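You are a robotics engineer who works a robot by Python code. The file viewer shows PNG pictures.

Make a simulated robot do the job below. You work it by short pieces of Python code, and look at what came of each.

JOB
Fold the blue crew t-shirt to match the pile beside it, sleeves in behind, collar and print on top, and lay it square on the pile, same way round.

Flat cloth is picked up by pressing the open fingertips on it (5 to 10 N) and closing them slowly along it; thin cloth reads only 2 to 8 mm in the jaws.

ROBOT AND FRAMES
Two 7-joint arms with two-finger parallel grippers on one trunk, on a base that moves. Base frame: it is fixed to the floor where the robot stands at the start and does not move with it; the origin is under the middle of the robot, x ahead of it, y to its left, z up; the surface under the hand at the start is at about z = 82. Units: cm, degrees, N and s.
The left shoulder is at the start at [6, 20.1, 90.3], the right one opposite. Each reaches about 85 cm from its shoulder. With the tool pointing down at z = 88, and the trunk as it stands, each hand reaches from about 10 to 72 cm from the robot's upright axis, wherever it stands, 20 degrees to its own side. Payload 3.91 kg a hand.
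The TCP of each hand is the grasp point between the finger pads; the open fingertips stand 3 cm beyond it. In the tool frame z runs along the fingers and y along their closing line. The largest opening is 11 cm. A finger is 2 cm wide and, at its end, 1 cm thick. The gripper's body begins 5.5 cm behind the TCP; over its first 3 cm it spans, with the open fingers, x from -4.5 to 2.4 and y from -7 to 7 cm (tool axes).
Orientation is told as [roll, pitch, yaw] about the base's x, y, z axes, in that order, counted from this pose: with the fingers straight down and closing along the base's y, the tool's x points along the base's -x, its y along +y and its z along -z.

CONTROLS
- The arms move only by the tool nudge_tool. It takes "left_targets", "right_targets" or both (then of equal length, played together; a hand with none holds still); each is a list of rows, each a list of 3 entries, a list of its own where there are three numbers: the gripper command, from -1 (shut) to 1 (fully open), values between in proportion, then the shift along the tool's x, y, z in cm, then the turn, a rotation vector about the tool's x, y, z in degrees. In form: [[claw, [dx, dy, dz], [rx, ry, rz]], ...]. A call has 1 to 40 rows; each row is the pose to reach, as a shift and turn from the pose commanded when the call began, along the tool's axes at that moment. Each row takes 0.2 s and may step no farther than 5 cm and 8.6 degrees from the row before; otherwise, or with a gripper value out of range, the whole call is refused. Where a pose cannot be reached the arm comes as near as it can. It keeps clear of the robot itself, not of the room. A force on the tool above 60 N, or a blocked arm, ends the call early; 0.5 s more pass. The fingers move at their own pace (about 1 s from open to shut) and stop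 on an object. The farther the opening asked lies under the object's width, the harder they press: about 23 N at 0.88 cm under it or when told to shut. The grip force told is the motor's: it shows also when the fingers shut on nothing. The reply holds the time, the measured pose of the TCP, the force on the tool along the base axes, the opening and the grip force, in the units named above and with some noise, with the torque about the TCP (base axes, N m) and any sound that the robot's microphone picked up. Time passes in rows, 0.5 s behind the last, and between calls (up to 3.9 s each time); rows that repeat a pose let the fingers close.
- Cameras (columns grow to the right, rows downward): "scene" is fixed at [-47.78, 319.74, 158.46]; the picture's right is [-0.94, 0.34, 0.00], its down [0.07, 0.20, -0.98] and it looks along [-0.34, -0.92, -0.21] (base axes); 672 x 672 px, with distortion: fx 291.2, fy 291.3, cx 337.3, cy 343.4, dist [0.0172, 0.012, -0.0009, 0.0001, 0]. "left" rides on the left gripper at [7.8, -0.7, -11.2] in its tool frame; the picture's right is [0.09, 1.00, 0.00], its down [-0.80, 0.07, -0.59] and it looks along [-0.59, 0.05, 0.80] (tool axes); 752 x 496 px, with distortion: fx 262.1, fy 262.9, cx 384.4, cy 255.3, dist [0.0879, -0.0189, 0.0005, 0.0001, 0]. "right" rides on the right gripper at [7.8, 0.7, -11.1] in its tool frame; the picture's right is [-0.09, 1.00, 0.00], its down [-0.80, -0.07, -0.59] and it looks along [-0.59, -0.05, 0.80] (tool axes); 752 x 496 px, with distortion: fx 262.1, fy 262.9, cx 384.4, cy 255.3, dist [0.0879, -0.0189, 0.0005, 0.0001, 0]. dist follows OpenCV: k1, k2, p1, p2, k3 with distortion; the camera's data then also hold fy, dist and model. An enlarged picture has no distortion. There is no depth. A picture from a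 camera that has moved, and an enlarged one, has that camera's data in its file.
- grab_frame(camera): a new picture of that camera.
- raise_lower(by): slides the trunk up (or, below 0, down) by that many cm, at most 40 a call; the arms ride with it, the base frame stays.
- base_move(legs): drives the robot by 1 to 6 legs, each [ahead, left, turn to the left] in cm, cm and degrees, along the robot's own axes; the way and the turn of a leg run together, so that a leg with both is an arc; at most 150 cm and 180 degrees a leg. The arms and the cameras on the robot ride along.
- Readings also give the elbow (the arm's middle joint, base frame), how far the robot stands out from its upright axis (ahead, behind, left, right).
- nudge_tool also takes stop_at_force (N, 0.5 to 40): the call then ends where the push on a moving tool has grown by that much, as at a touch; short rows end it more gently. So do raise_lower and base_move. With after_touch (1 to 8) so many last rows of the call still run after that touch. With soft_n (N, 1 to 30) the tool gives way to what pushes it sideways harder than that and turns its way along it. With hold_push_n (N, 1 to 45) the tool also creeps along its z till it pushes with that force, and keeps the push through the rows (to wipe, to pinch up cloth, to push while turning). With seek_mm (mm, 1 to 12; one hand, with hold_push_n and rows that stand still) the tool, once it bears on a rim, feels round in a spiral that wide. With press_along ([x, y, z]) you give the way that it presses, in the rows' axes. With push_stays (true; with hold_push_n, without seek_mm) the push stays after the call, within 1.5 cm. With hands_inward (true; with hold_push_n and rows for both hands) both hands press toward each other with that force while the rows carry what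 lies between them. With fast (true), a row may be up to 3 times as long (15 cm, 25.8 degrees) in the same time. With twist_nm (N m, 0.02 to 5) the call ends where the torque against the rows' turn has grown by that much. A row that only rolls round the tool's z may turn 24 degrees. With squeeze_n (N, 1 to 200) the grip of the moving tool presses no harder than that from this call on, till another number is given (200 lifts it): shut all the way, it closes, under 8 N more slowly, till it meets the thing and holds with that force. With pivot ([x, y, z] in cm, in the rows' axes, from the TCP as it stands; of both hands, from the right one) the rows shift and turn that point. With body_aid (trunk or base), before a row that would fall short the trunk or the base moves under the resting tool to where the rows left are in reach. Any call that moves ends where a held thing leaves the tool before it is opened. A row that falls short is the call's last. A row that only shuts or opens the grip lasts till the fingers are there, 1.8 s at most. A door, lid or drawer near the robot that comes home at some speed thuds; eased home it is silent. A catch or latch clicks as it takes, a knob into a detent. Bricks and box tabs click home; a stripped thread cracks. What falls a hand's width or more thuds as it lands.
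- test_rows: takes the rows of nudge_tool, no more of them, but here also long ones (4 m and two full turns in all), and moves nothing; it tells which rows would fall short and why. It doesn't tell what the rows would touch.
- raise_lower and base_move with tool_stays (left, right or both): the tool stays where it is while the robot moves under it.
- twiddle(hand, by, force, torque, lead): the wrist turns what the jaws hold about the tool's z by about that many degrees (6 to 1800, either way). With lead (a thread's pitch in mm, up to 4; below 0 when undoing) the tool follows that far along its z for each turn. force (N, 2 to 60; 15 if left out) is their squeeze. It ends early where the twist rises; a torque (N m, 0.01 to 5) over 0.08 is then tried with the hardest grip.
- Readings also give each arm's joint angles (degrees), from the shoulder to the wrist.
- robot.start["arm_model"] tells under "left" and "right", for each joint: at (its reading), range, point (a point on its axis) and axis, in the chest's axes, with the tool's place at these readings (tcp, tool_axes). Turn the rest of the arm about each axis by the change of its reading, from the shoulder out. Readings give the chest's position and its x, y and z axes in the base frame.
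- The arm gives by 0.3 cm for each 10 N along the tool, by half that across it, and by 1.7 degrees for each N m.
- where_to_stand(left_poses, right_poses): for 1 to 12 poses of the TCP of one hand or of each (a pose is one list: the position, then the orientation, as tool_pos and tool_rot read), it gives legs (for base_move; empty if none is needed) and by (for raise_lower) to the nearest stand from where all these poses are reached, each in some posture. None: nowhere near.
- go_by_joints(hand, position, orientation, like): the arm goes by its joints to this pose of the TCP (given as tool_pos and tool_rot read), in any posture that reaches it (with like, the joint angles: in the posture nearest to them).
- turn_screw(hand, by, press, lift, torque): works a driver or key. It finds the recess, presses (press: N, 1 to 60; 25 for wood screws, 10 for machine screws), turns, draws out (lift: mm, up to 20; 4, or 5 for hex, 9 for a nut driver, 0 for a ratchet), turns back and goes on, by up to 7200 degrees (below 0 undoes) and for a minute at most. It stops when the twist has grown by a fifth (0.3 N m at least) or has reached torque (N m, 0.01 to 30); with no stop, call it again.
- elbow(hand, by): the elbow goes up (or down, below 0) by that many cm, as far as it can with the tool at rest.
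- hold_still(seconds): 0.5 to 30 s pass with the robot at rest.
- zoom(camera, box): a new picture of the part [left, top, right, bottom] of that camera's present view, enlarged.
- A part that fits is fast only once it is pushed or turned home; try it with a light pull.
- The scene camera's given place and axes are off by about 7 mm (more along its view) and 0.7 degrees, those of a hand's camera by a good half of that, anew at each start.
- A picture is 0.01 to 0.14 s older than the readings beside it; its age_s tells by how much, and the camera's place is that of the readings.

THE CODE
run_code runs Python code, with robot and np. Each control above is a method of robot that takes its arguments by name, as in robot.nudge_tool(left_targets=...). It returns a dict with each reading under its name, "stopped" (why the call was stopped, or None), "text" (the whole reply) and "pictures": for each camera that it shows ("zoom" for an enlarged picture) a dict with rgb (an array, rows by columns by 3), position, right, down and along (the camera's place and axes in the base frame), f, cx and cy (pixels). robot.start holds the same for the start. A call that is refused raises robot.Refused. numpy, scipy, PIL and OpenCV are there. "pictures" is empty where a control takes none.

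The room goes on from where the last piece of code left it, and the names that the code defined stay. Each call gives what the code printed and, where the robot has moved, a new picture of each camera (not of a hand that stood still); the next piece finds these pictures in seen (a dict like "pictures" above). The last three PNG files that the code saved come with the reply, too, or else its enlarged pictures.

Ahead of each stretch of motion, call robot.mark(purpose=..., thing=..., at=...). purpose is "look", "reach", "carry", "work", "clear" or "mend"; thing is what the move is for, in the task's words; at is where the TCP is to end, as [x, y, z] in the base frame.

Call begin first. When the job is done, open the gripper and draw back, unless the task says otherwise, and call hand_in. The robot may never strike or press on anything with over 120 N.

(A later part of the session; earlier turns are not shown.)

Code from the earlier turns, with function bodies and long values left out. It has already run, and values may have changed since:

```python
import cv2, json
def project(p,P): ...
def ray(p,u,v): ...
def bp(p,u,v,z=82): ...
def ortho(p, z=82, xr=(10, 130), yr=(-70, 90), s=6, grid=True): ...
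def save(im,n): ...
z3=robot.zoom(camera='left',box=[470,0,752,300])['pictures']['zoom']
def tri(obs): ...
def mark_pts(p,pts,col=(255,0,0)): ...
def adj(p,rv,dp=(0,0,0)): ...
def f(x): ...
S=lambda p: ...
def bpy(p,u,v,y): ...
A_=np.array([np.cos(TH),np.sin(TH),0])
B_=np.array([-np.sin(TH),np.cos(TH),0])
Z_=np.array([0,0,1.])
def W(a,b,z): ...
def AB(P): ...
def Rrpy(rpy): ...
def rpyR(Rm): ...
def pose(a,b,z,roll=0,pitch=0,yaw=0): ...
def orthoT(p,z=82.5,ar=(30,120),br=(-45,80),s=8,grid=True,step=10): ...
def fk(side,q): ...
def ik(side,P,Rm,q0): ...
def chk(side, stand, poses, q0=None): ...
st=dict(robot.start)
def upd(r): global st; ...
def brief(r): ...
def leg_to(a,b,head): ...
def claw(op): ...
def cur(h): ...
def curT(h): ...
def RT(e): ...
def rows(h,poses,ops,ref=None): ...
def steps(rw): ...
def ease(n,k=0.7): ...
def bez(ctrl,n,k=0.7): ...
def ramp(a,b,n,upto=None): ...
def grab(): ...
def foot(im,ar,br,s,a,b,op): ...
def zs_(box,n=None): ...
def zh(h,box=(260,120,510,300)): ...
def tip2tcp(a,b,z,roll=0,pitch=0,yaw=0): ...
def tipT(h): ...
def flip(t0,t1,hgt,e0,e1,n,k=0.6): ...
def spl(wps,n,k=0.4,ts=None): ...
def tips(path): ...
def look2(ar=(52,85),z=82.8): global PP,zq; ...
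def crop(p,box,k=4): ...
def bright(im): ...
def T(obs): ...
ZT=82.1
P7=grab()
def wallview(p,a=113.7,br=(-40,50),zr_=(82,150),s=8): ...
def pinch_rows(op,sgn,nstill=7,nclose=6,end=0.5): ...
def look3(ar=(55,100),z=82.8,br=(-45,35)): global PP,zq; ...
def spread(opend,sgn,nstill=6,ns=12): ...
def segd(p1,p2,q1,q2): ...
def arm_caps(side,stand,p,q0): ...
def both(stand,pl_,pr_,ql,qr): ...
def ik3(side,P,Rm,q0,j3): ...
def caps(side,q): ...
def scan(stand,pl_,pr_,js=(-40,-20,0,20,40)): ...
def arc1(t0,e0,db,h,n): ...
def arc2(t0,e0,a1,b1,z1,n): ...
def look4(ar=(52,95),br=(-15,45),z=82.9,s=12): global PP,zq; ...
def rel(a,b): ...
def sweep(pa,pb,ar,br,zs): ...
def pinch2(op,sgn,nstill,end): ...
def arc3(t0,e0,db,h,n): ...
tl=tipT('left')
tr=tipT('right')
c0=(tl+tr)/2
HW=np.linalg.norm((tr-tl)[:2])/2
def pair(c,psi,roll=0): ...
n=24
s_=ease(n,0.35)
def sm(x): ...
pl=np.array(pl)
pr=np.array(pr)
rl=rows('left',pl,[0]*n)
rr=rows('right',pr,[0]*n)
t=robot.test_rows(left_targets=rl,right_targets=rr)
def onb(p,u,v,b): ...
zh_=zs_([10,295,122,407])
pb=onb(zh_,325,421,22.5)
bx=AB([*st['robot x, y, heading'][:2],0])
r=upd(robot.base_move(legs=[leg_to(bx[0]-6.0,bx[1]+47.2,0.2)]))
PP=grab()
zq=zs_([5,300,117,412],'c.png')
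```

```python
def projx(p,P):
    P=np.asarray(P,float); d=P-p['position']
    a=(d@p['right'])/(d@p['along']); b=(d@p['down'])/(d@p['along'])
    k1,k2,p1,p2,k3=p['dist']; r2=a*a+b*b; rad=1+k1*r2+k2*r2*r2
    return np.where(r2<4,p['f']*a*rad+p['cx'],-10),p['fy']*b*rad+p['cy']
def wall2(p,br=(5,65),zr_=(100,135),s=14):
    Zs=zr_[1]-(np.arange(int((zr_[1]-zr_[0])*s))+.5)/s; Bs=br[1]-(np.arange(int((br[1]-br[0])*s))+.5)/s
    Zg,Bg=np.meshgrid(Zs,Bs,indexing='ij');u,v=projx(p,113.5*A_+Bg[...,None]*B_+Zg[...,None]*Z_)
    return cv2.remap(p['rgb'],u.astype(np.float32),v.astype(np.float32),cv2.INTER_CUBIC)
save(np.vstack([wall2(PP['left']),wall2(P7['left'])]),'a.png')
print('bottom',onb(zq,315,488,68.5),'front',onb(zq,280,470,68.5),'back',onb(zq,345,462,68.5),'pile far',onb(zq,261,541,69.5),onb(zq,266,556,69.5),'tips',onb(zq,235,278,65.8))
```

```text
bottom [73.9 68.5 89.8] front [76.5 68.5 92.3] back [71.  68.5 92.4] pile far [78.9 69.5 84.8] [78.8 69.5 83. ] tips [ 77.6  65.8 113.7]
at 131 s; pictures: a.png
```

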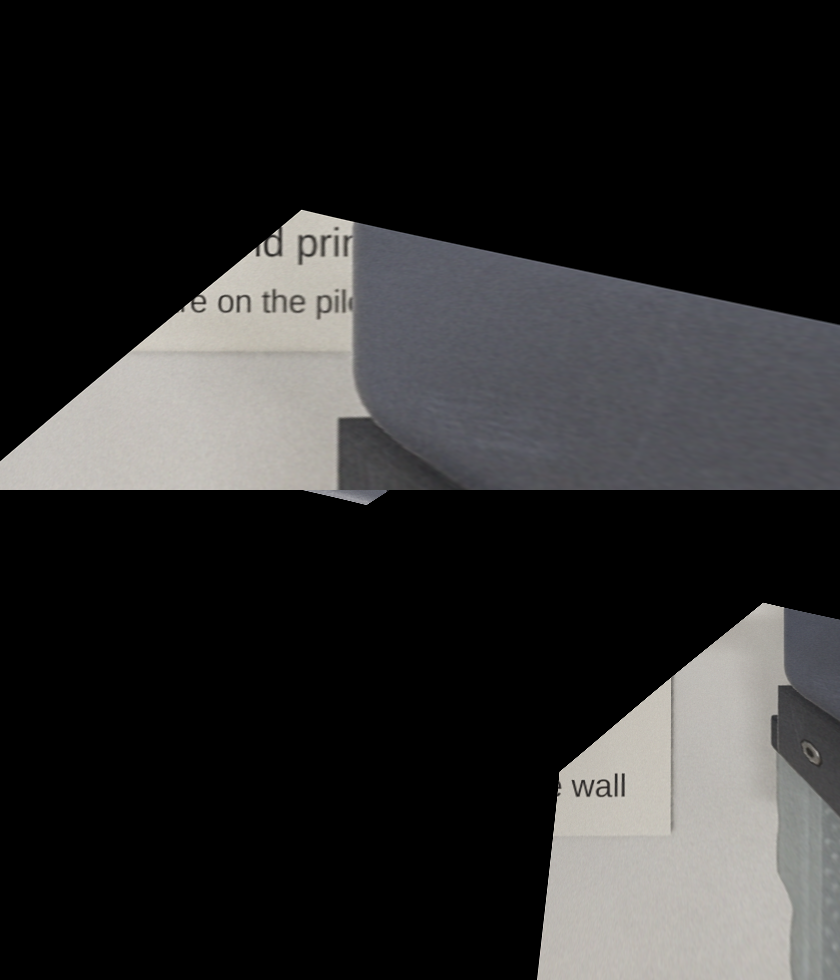

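```python
tl=tipT('left');tr=tipT('right');c0=(tl+tr)/2;print(c0)
PSI=-88.6
def bc(a): return 56.0+0.023*(a-61)
wp=[[*c0],[82.5,55.9,113.0],[85.3,bc(82),109.3],[84.3,bc(82),106.6],[80.5,bc(80),104.8],[75,bc(75),101.8],[69,bc(69),97.5],[63.5,bc(63.5),93.3],[59.5,bc(59.5),90.5]]
n=26
C=spl(wp,n,k=0.4,ts=[0,4.5,9,12.5,17,23,30,37,42.5])
pl=np.array([pair(c,PSI)[0] for c in C]);pr=np.array([pair(c,PSI)[1] for c in C])
rl=rows('left',pl,[0]*n);rr=rows('right',pr,[0]*n);print(steps(rl),steps(rr))
t=robot.test_rows(left_targets=rl,right_targets=rr);print(t['text'])
def look5(z=86.5):
    global PP,zq
    PP=grab();zq=zs_([40,345,125,430],'c.png')
    save(np.hstack([orthoT(PP['left'],z,(36,90),(34,80),11,step=5),orthoT(PP['right'],z,(36,90),(34,80),11,step=5)]),'a.png')
if 'every row' in t['text']:
    robot.mark(purpose='carry',thing='folded blue crew t-shirt onto the pile',at=list(map(float,W(55.5,66,91))))
    r=upd(robot.nudge_tool(left_targets=rl,right_targets=rr));brief(r)
    look5()
```

```text
[ 77.65766171  54.59482591 114.05002056]
(np.float64(2.08), np.float64(0.2)) (np.float64(2.08), np.float64(0.2))
every row is in reach
t=137.7 stop=None
left abz [59.26 66.23 93.44] rot [0.2, -0.3, -78.6] F [0.8, -0.6, 0.3] open 0.94 grip 20.0 q [-20.5, 38.5, -8.5, 122.7, -32.0, 27.3, -45.3]
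right abz [59.72 45.76 93.54] rot [0.1, 0.1, -78.7] F [0.7, 1.3, 0.1] open 1.26 grip 19.2 q [-26.2, 42.0, -7.5, 119.0, -29.0, 29.2, 135.4]
chest [ 22.9  54.  114.3] base [13.38, 57.1, 9.8]
code7:14: RuntimeWarning: overflow encountered in cast
  im=cv2.remap(p['rgb'],u.astype(np.float32),v.astype(np.float32),cv2.INTER_CUBIC)
at 138 s; pictures: scene, right, left, c.png, a.png
```

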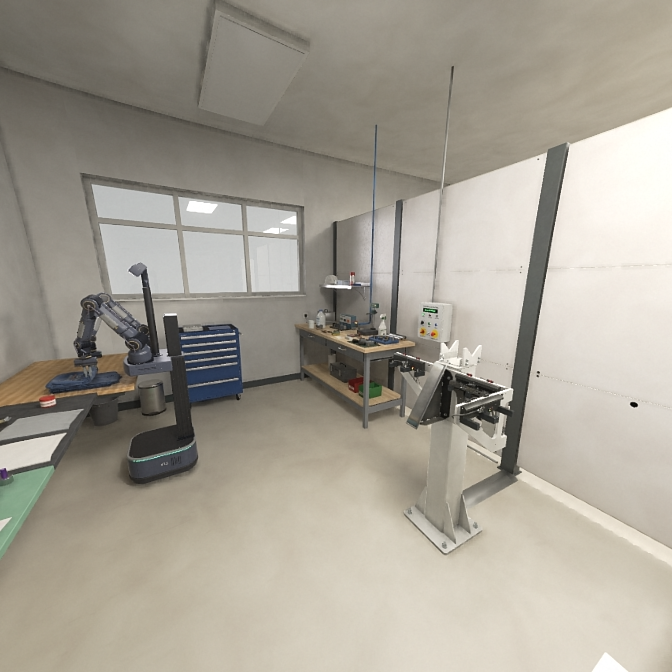

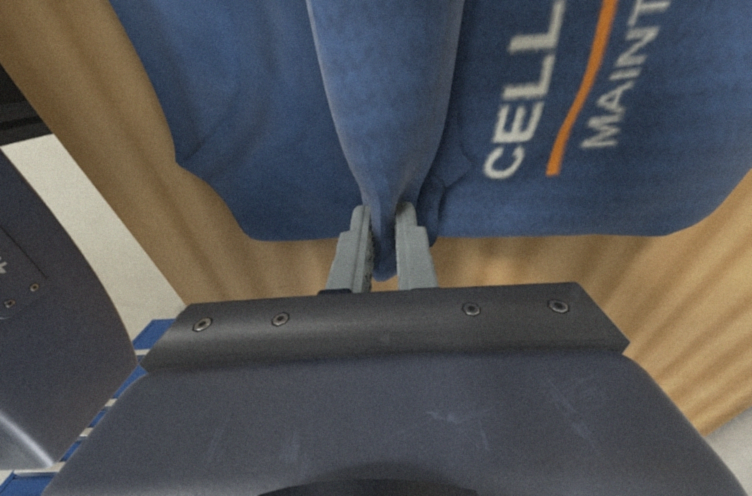

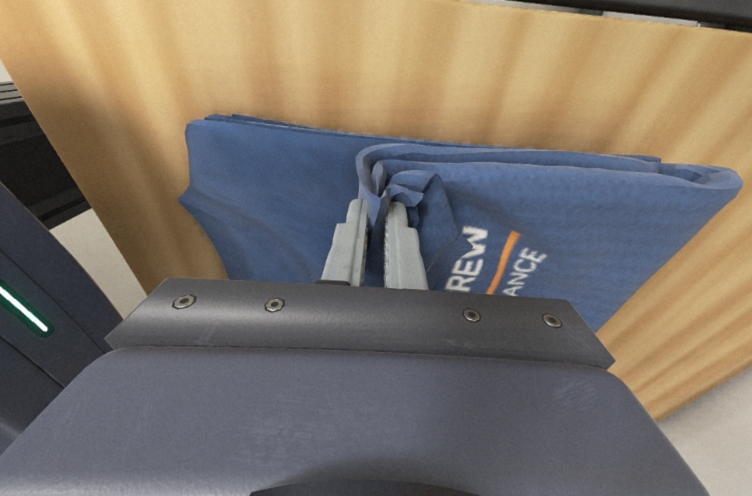

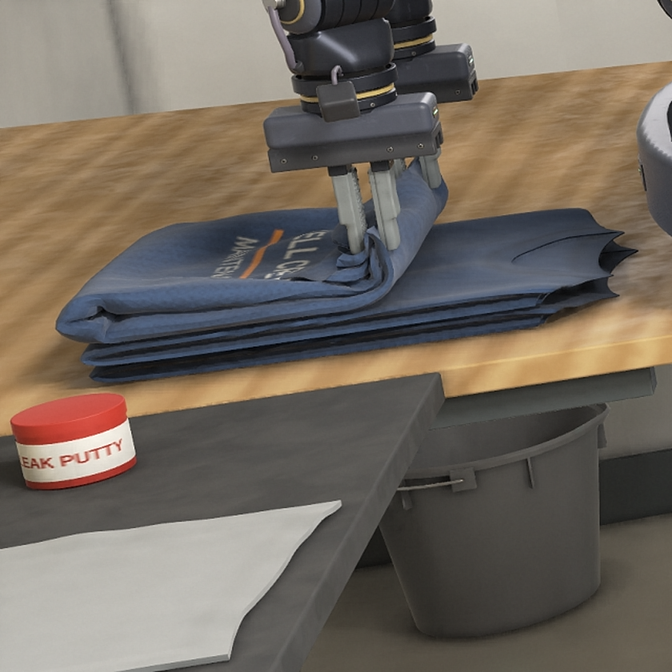

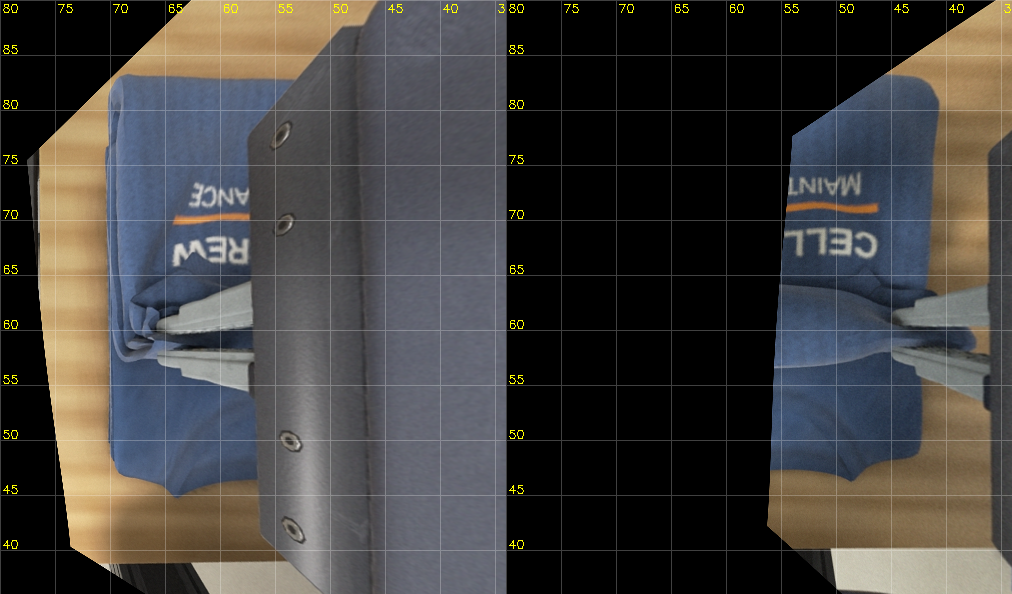

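```python
print('bar left',T([(PP['left'],517,232),(zq,242,279)]),'bar right',T([(PP['right'],552,176),(zq,278,230)]))
zz_=zs_([42,372,72,402],'b.png')
print('crease',onb(zq,55,326,69.5),'top',onb(zq,85,288,68.5),'pile',onb(zq,80,360,69.8),onb(zq,89,376,69.8))
print('pile neck',T([(PP['left'],178,199),(zq,627,234)]))
print('pile bar', [AB(bp(z3,u,v,85.1)).round(1) for u,v in[(391,363),(586,340)]])
print('hook',onb(zq,386,290,69.3))
```

```text
bar left (array([68.79, 65.34, 88.66]), array([0.09, 0.09])) bar right (array([70.15, 46.71, 88.  ]), array([0.11, 0.11]))
crease [80.1 69.5 87.8] top [78.1 68.5 90.5] pile [78.9 69.8 84.7] [78.6 69.8 83.2]
pile neck (array([43.  , 63.13, 86.65]), array([1.58, 1.58]))
pile bar [array([65.5, 46.9, 85.1]), array([64.6, 64.7, 85.1])]
hook [58.6 69.3 87.2]
at 138 s; pictures: b.png
```

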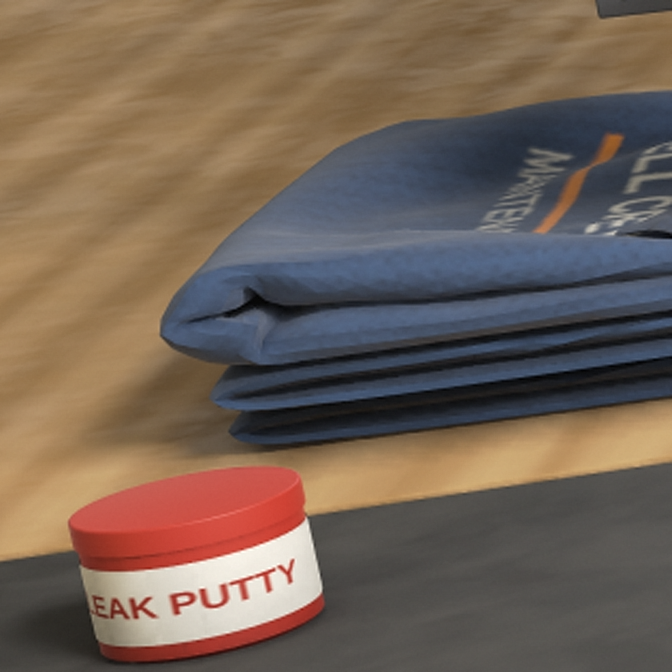

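```python
tl=tipT('left');tr=tipT('right');c0=(tl+tr)/2;print(c0)
n=8
C=bez([c0,[56.3,56.0,89.8],[54.6,56.0,88.4]],n,k=0.6)
pl=np.array([pair(c,PSI)[0] for c in C]);pr=np.array([pair(c,PSI)[1] for c in C])
rl=rows('left',pl,[0]*n);rr=rows('right',pr,[0]*n);print(steps(rl),steps(rr))
t=robot.test_rows(left_targets=rl,right_targets=rr);print(t['text'])
if 'every row' in t['text']:
    r=upd(robot.nudge_tool(left_targets=rl,right_targets=rr));brief(r)
    look5(87.8);zz_=zs_([42,372,72,402],'b.png')
```

```text
[59.50022951 55.98992251 90.49003427]
(np.float64(0.86), np.float64(0.4)) (np.float64(0.86), np.float64(0.2))
every row is in reach
t=139.7 stop=None
left abz [54.39 66.24 91.54] rot [0.3, -0.2, -78.5] F [3.2, -0.6, 4.0] open 1.01 grip 21.9 q [-27.2, 40.4, -14.5, 131.8, -36.1, 17.0, -37.5]
right abz [54.96 45.78 91.63] rot [0.4, -0.2, -78.5] F [2.7, 1.7, 4.0] open 1.3 grip 20.3 q [-33.3, 43.9, -12.7, 127.7, -31.0, 19.5, 142.0]
chest [ 22.8  54.  114.3] base [13.39, 57.1, 9.8]
at 140 s; pictures: scene, right, left, c.png, a.png, b.png
```

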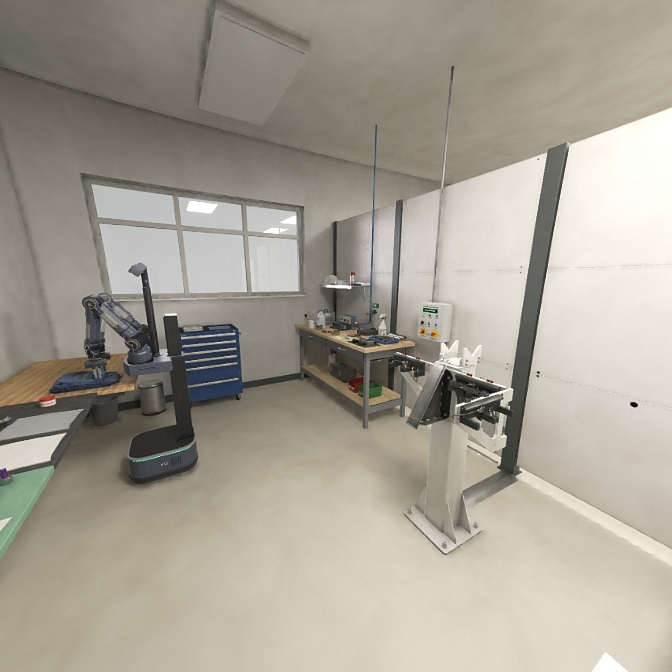

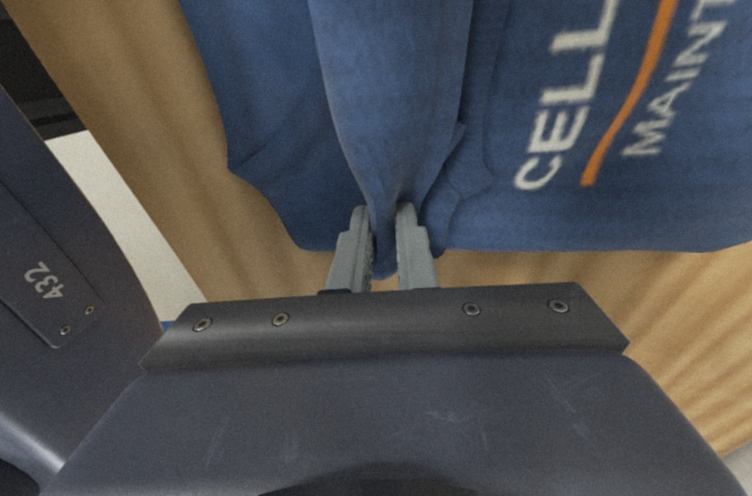

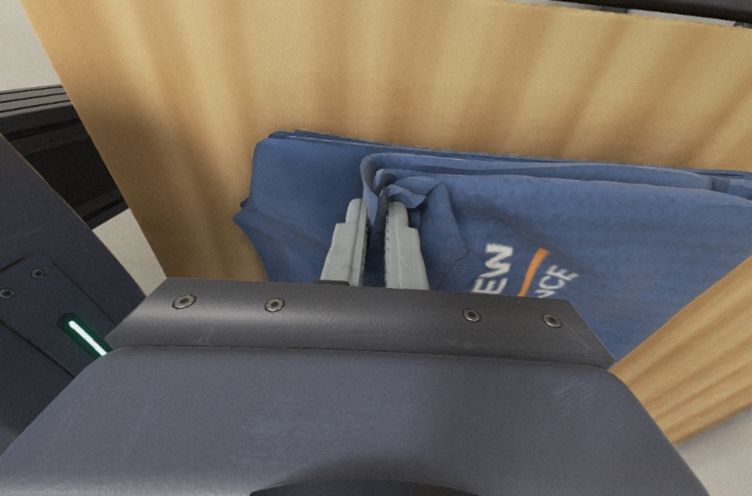

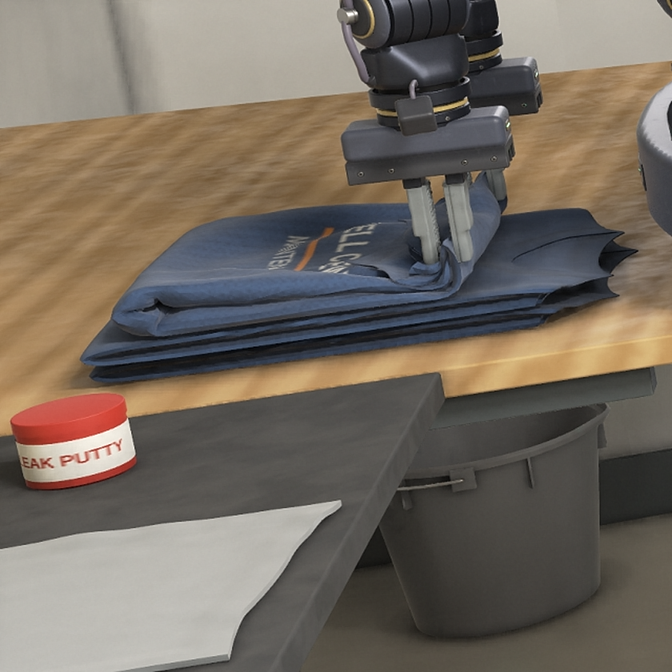

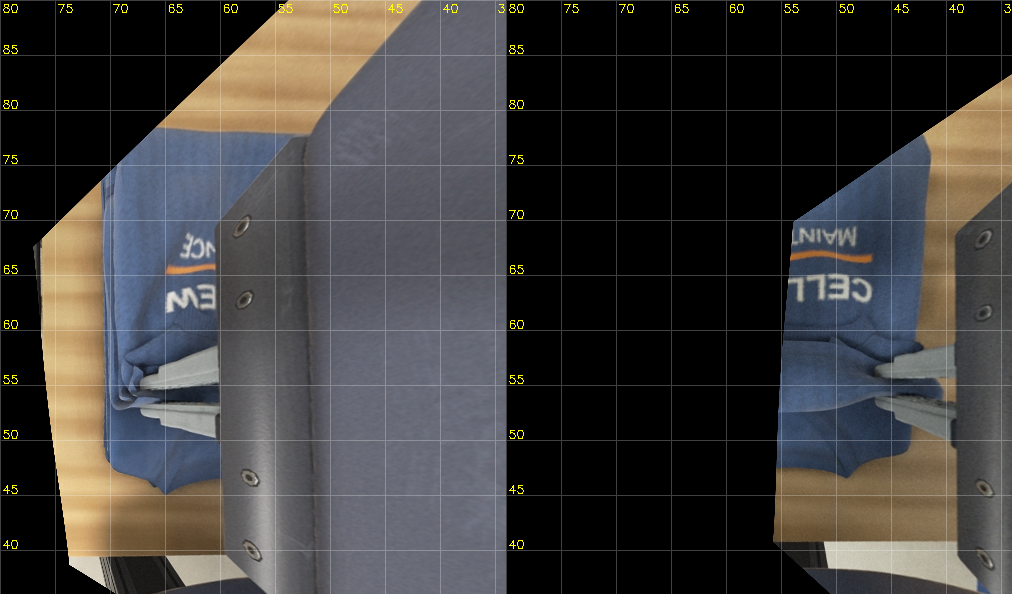

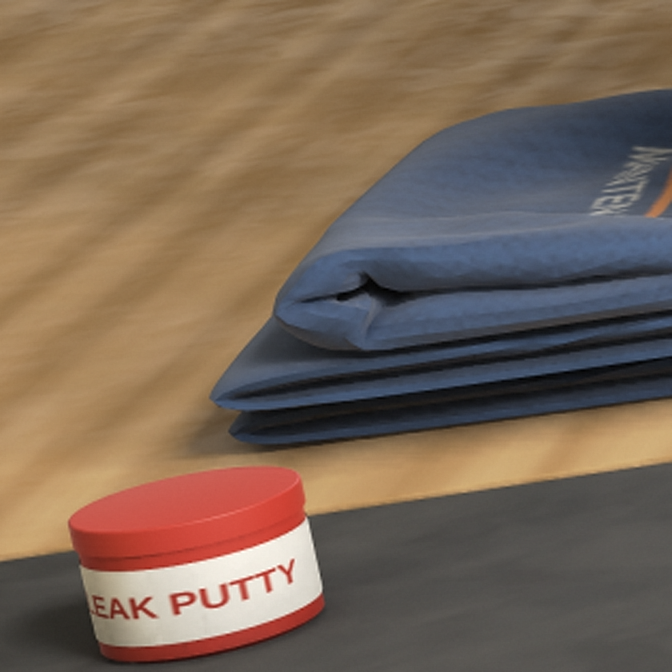

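```python
tl=tipT('left');tr=tipT('right');c0=(tl+tr)/2;print(c0)
wp=[[*c0],[57.5,56.0,94],[65,bc(65),102.5],[75,bc(75),109.5],[82.5,bc(82),111.3],[85.3,bc(82),108.8],[84.3,bc(82),106.6],[80.5,bc(80),104.8],[75,bc(75),101.8],[69,bc(69),97.5],[63.5,bc(63.5),93.3],[59.8,bc(59.5),90.6],[58.7,56.0,89.0]]
ts=np.cumsum([0,4.5,7.5,8,6,4.5,3.5,4.5,6,7,7,5.5,2.5])
n=40
C=spl(wp,n,k=0.3,ts=ts)
pl=np.array([pair(c,PSI)[0] for c in C]);pr=np.array([pair(c,PSI)[1] for c in C])
rl=rows('left',pl,[0]*n);rr=rows('right',pr,[0]*n);print(steps(rl),steps(rr))
t=robot.test_rows(left_targets=rl,right_targets=rr);print(t['text'])
if 'every row' in t['text']:
    robot.mark(purpose='mend',thing='re-lay the folded blue crew t-shirt 4 cm further back on the pile',at=list(map(float,W(*pl[-1][:3]))))
    r=upd(robot.nudge_tool(left_targets=rl,right_targets=rr));brief(r)
    look5(87.8);zz_=zs_([42,372,72,402],'b.png')
```

```text
[54.69553466 56.00139922 88.58507539]
(np.float64(2.71), np.float64(0.4)) (np.float64(2.71), np.float64(0.5))
every row is in reach
t=148.2 stop=None
left abz [58.38 66.25 91.88] rot [-0.4, 0.2, -78.5] F [1.3, -0.9, 2.1] open 0.97 grip 20.3 q [-22.5, 41.2, -11.3, 123.7, -31.2, 24.0, -45.2]
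right abz [58.86 45.71 91.89] rot [-0.2, 0.0, -78.4] F [0.8, 0.9, 2.6] open 1.27 grip 20.3 q [-28.2, 44.6, -10.5, 120.2, -27.4, 25.4, 134.4]
chest [ 22.8  54.  114.2] base [13.38, 57.1, 9.8]
at 149 s; pictures: scene, right, left, c.png, a.png, b.png
```

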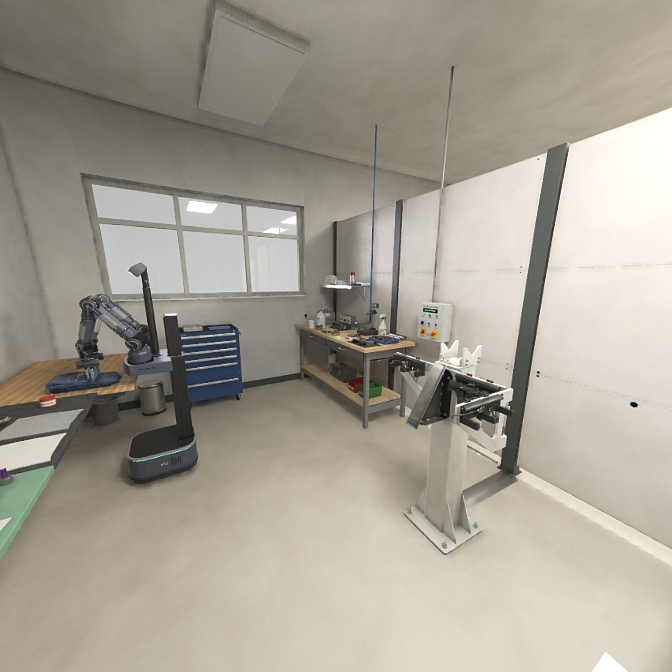

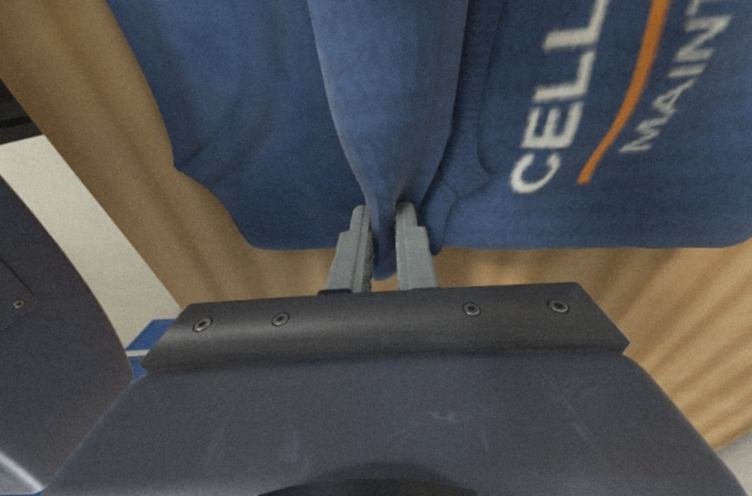

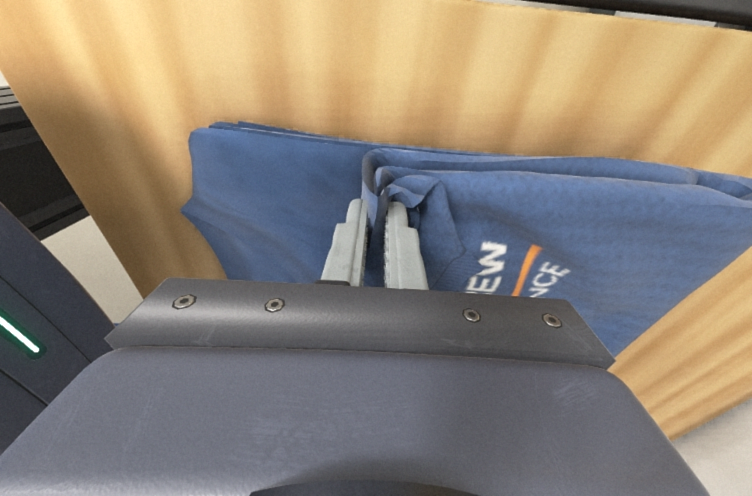

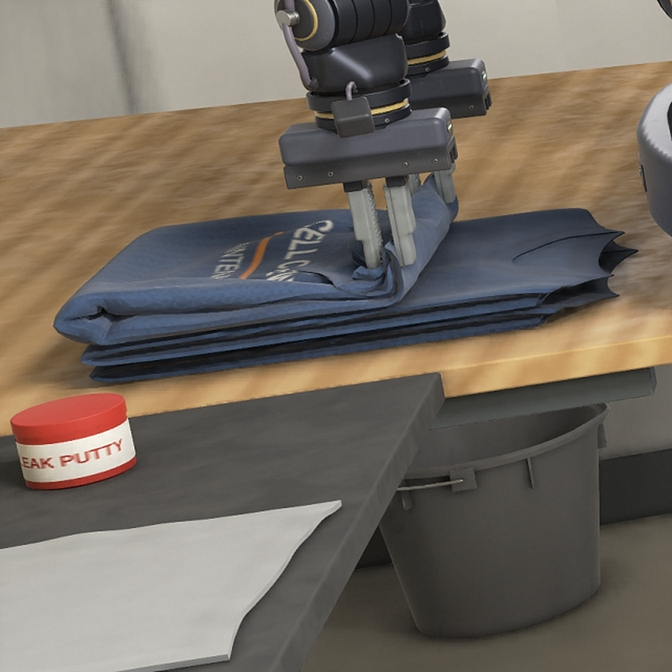

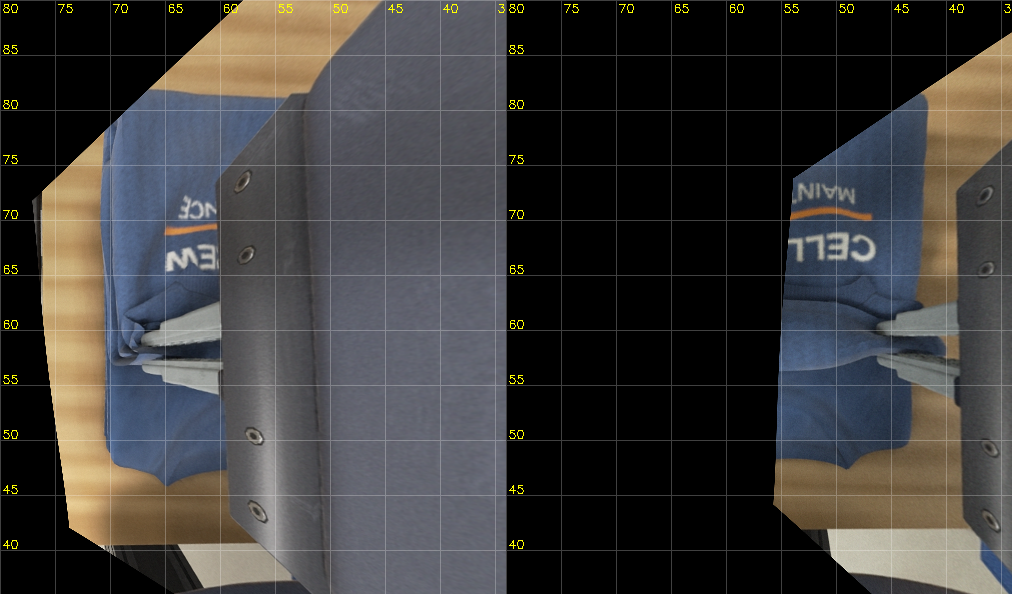

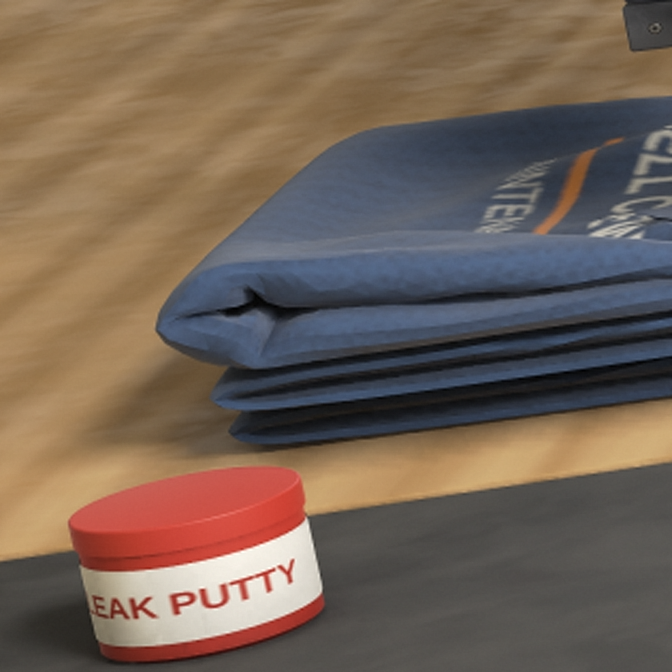

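```python
tl=tipT('left');tr=tipT('right');c0=(tl+tr)/2
C=[c0+[0,0,0.3],c0+[0,0,0.4],c0+[0,0,0.6],c0+[-0.3,0,1.8],c0+[-0.5,0,3.8],c0+[0.3,0,5.8],c0+[2.5,0,7.0],c0+[5,0.1,7.3],c0+[6.5,0.1,7.2]]
pl=np.array([pair(c,PSI)[0] for c in C]);pr=np.array([pair(c,PSI)[1] for c in C])
rl=rows('left',pl,[5]*9);rr=rows('right',pr,[5]*9);print(steps(rl),steps(rr))
robot.mark(purpose='clear',thing='collar end of the folded blue crew t-shirt',at=list(map(float,W(*pl[-1][:3]))))
r=upd(robot.nudge_tool(left_targets=rl,right_targets=rr));brief(r)
look5(88);zz_=zs_([66,366,106,406],'b.png')
```

```text
(np.float64(2.52), np.float64(0.5)) (np.float64(2.52), np.float64(0.3))
t=151.0 stop=None
left abz [64.8  66.25 98.93] rot [-0.3, 0.3, -78.7] F [-0.1, 0.1, 0.1] open 4.96 grip 0.1 q [-18.5, 34.9, -5.2, 110.2, -24.9, 43.1, -55.0]
right abz [65.34 45.81 99.12] rot [-0.4, 0.1, -78.9] F [0.2, 0.1, 0.5] open 4.97 grip 0.2 q [-23.9, 38.5, -5.4, 106.6, -22.2, 44.4, 125.6]
chest [ 22.9  54.  114.3] base [13.38, 57.1, 9.8]
at 151 s; pictures: scene, right, left, c.png, a.png, b.png
```

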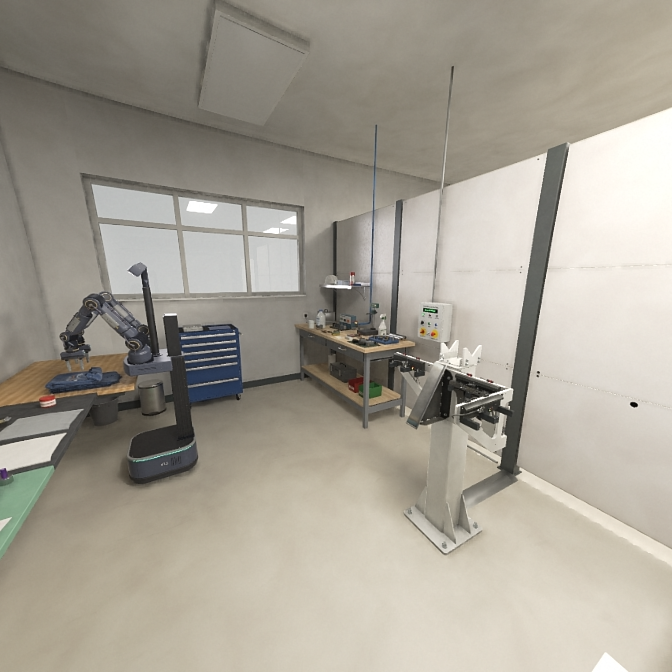

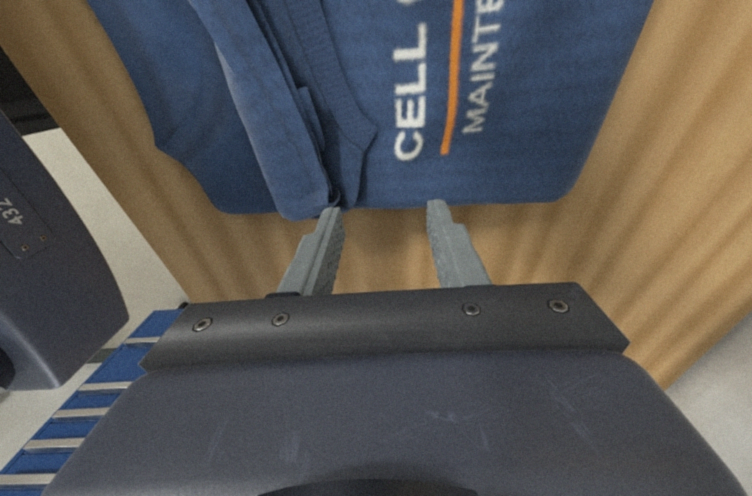

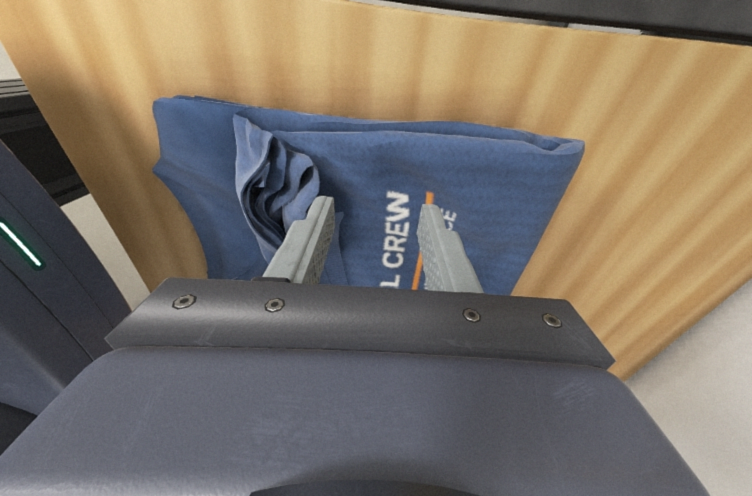

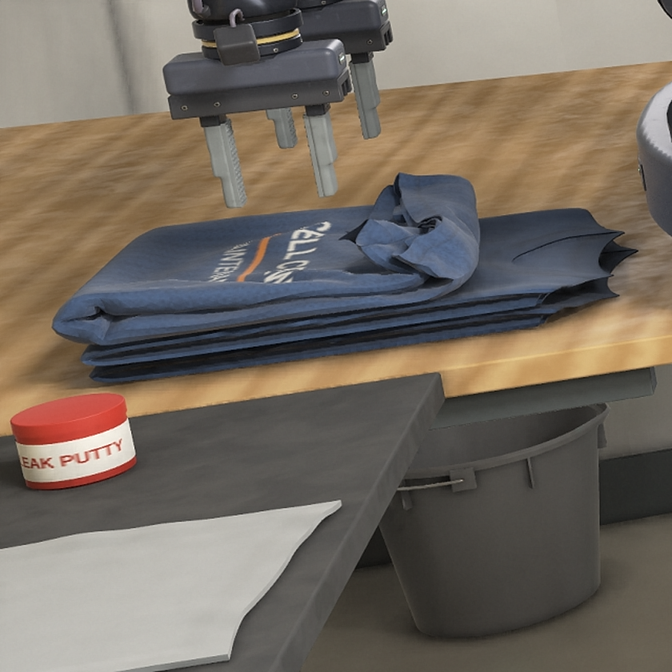

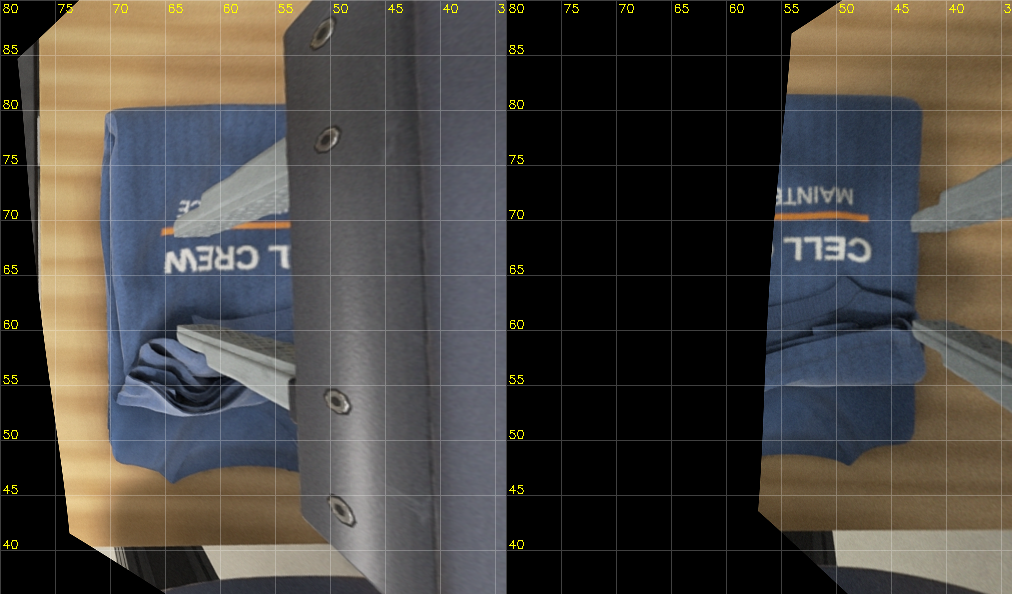

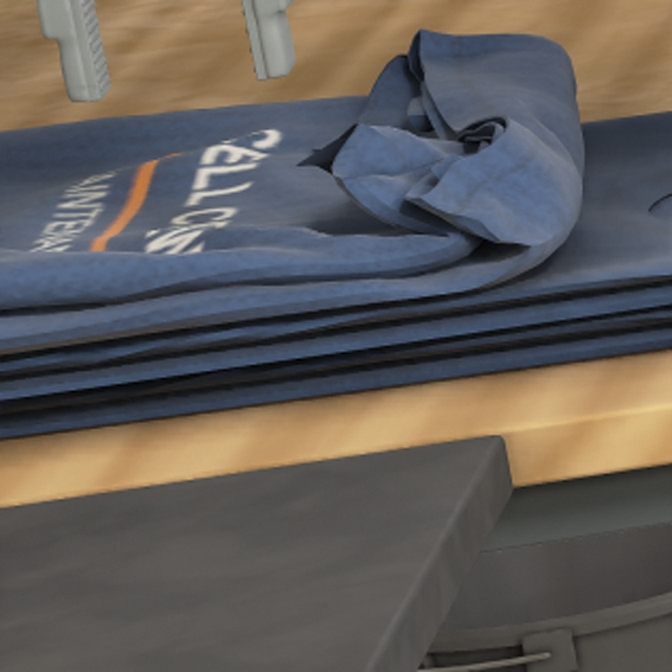

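```python
n=8
gl=tip2tcp(62.3,65.3,87.4,-4,0,PSI);gr=tip2tcp(65.2,45.9,87.2,-4,0,PSI)
cl=curT('left');cr=curT('right')
pl=bez([cl,[63.5,65.3,96,-3,0,PSI],gl],n);pr=bez([cr,[66,45.9,96,-3,0,PSI],gr],n)
rl=rows('left',pl,[0.3]*n);rr=rows('right',pr,[0.3]*n);print(steps(rl),steps(rr))
t=robot.test_rows(left_targets=rl,right_targets=rr);print(t['text'])
if 'every row' in t['text']:
    robot.mark(purpose='work',thing='unroll the collar end of the blue crew t-shirt',at=list(map(float,W(57,65.3,89.7))))
    r=upd(robot.nudge_tool(left_targets=rl,right_targets=rr));brief(r)
    r=upd(robot.nudge_tool(left_targets=spread(11,-1,6,13),right_targets=spread(11,-1,6,13),hold_push_n=4));brief(r)
    look5(87.5);zz_=zs_([70,366,116,412],'b.png')
```

```text
(np.float64(1.51), np.float64(0.7)) (np.float64(1.52), np.float64(0.7))
every row is in reach
t=153.6 stop=None
left abz [62.57 65.33 90.4 ] rot [-3.6, -0.1, -78.8] F [0.4, -0.2, 0.6] open 0.29 grip 0.0 q [-17.9, 47.2, -8.2, 112.5, -25.3, 30.8, -53.2]
right abz [65.49 45.91 90.15] rot [-3.7, 0.1, -78.5] F [0.6, -0.1, 1.4] open 0.22 grip 0.0 q [-20.4, 51.9, -7.0, 104.1, -22.4, 35.4, 124.3]
chest [ 22.9  54.  114.2] base [13.38, 57.1, 9.8]
t=158.1 stop=None
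left abz [57.33 65.2  90.26] rot [-3.4, -0.1, -78.9] F [1.9, 0.5, 2.6] open 10.98 grip 0.5 q [-22.9, 45.0, -11.1, 122.9, -27.2, 23.4, -47.7]
right abz [60.26 45.87 90.34] rot [-3.5, -0.1, -78.5] F [1.8, 0.5, 2.3] open 11.0 grip 0.0 q [-25.5, 48.7, -9.8, 114.9, -22.8, 28.5, 128.6]
chest [ 22.8  54.  114.2] base [13.39, 57.1, 9.8]
at 159 s; pictures: scene, right, left, c.png, a.png, b.png
```

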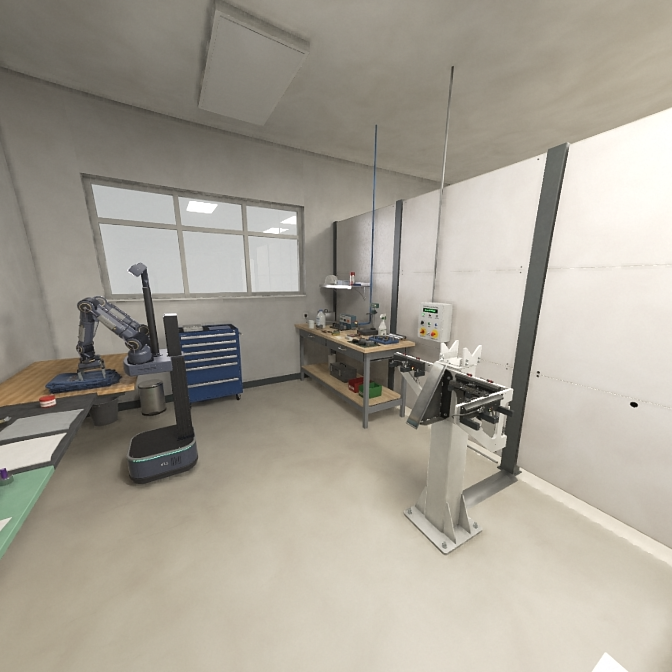

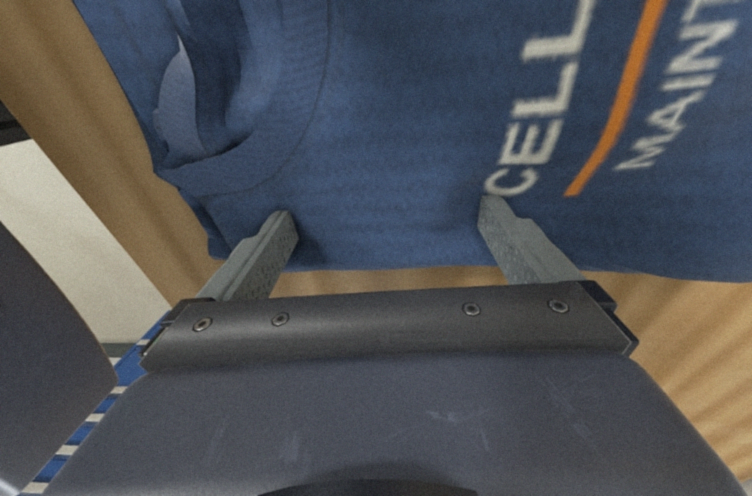

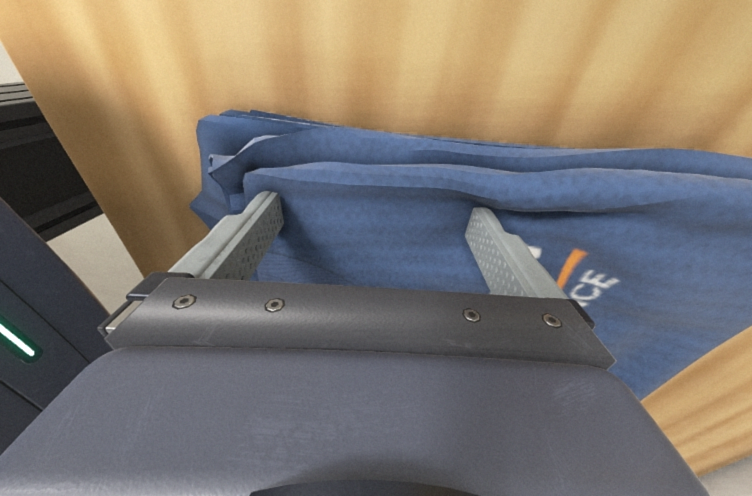

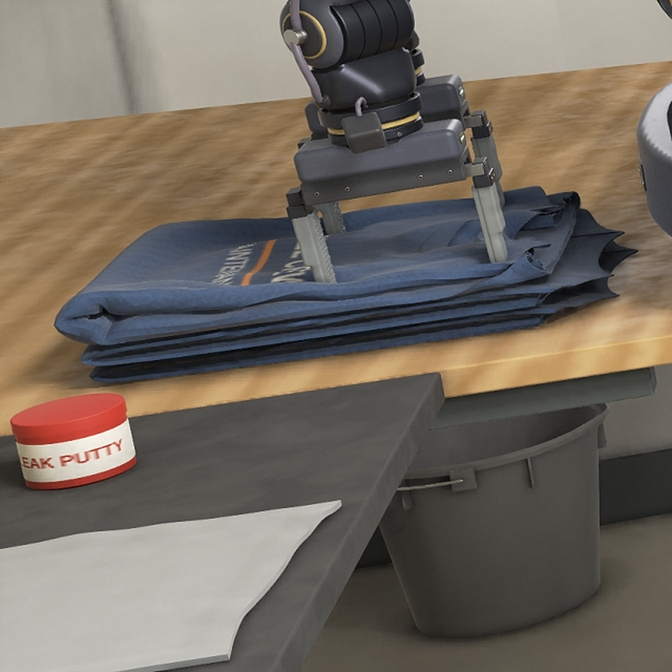

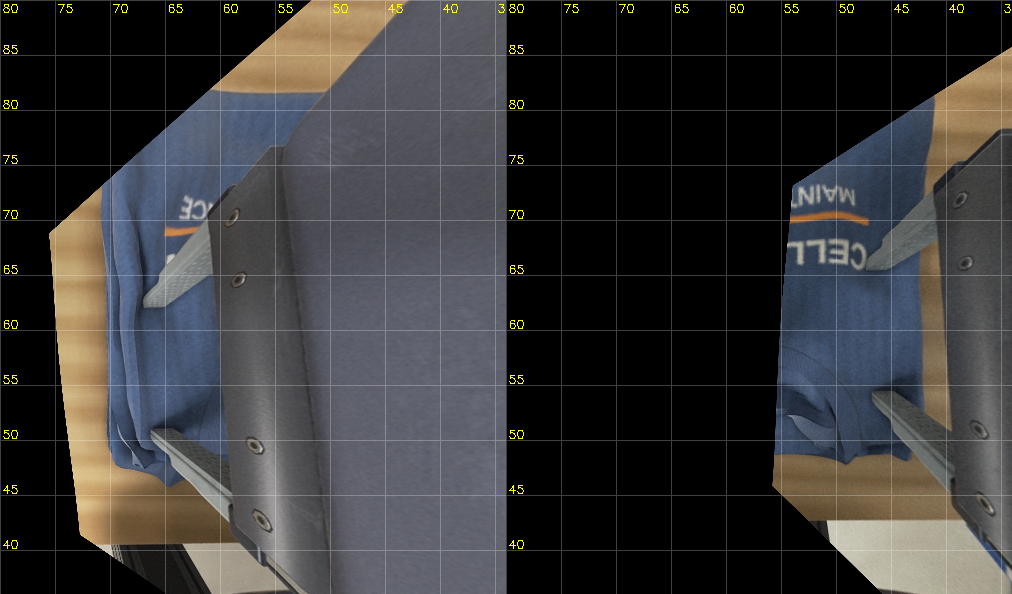

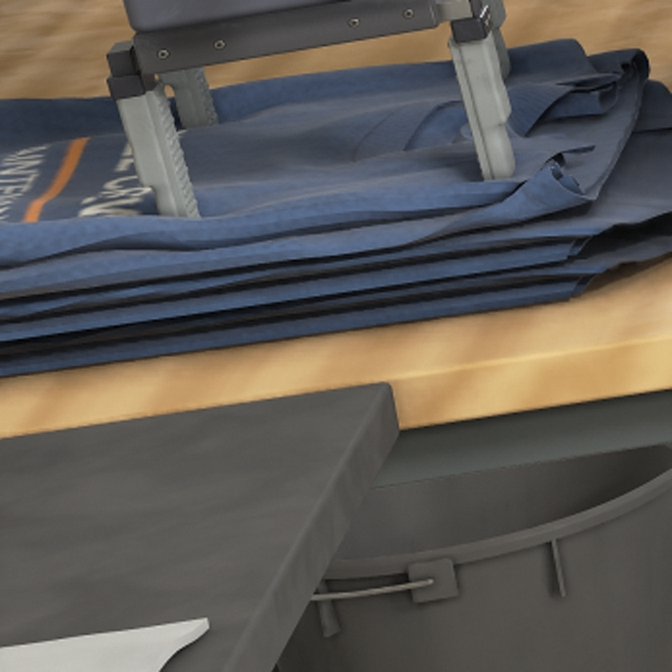

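```python
n=8
cl=curT('left');cr=curT('right')
gl=tip2tcp(54.5,65.6,98,0,0,PSI);gr=tip2tcp(55,46.2,98,0,0,PSI)
pl=bez([cl,[cl[0],cl[1],97,-2,0,PSI],gl],n);pr=bez([cr,[cr[0],cr[1],97,-2,0,PSI],gr],n)
rl=rows('left',pl,[11]*n);rr=rows('right',pr,[11]*n);print(steps(rl),steps(rr))
robot.mark(purpose='reach',thing='shoulders of the folded blue crew t-shirt',at=list(map(float,W(*gl[:3]))))
r=upd(robot.nudge_tool(left_targets=rl,right_targets=rr));brief(r)
look5(87.5);zz_=zs_([78,366,120,408],'b.png')
```

```text
(np.float64(1.88), np.float64(0.6)) (np.float64(2.05), np.float64(0.6))
t=160.8 stop=None
left abz [ 54.41  65.57 100.88] rot [-0.3, 0.2, -78.5] F [0.1, -0.1, -0.1] open 10.95 grip 0.1 q [-29.3, 22.6, -8.1, 129.1, -25.2, 39.1, -45.7]
right abz [ 54.93  46.17 100.89] rot [-0.6, -0.1, -78.6] F [0.3, 0.1, 0.4] open 11.0 grip 0.1 q [-36.4, 27.4, -9.6, 125.2, -20.8, 39.6, 133.5]
chest [ 22.8  54.  114.2] base [13.38, 57.1, 9.8]
at 161 s; pictures: scene, right, left, c.png, a.png, b.png
```

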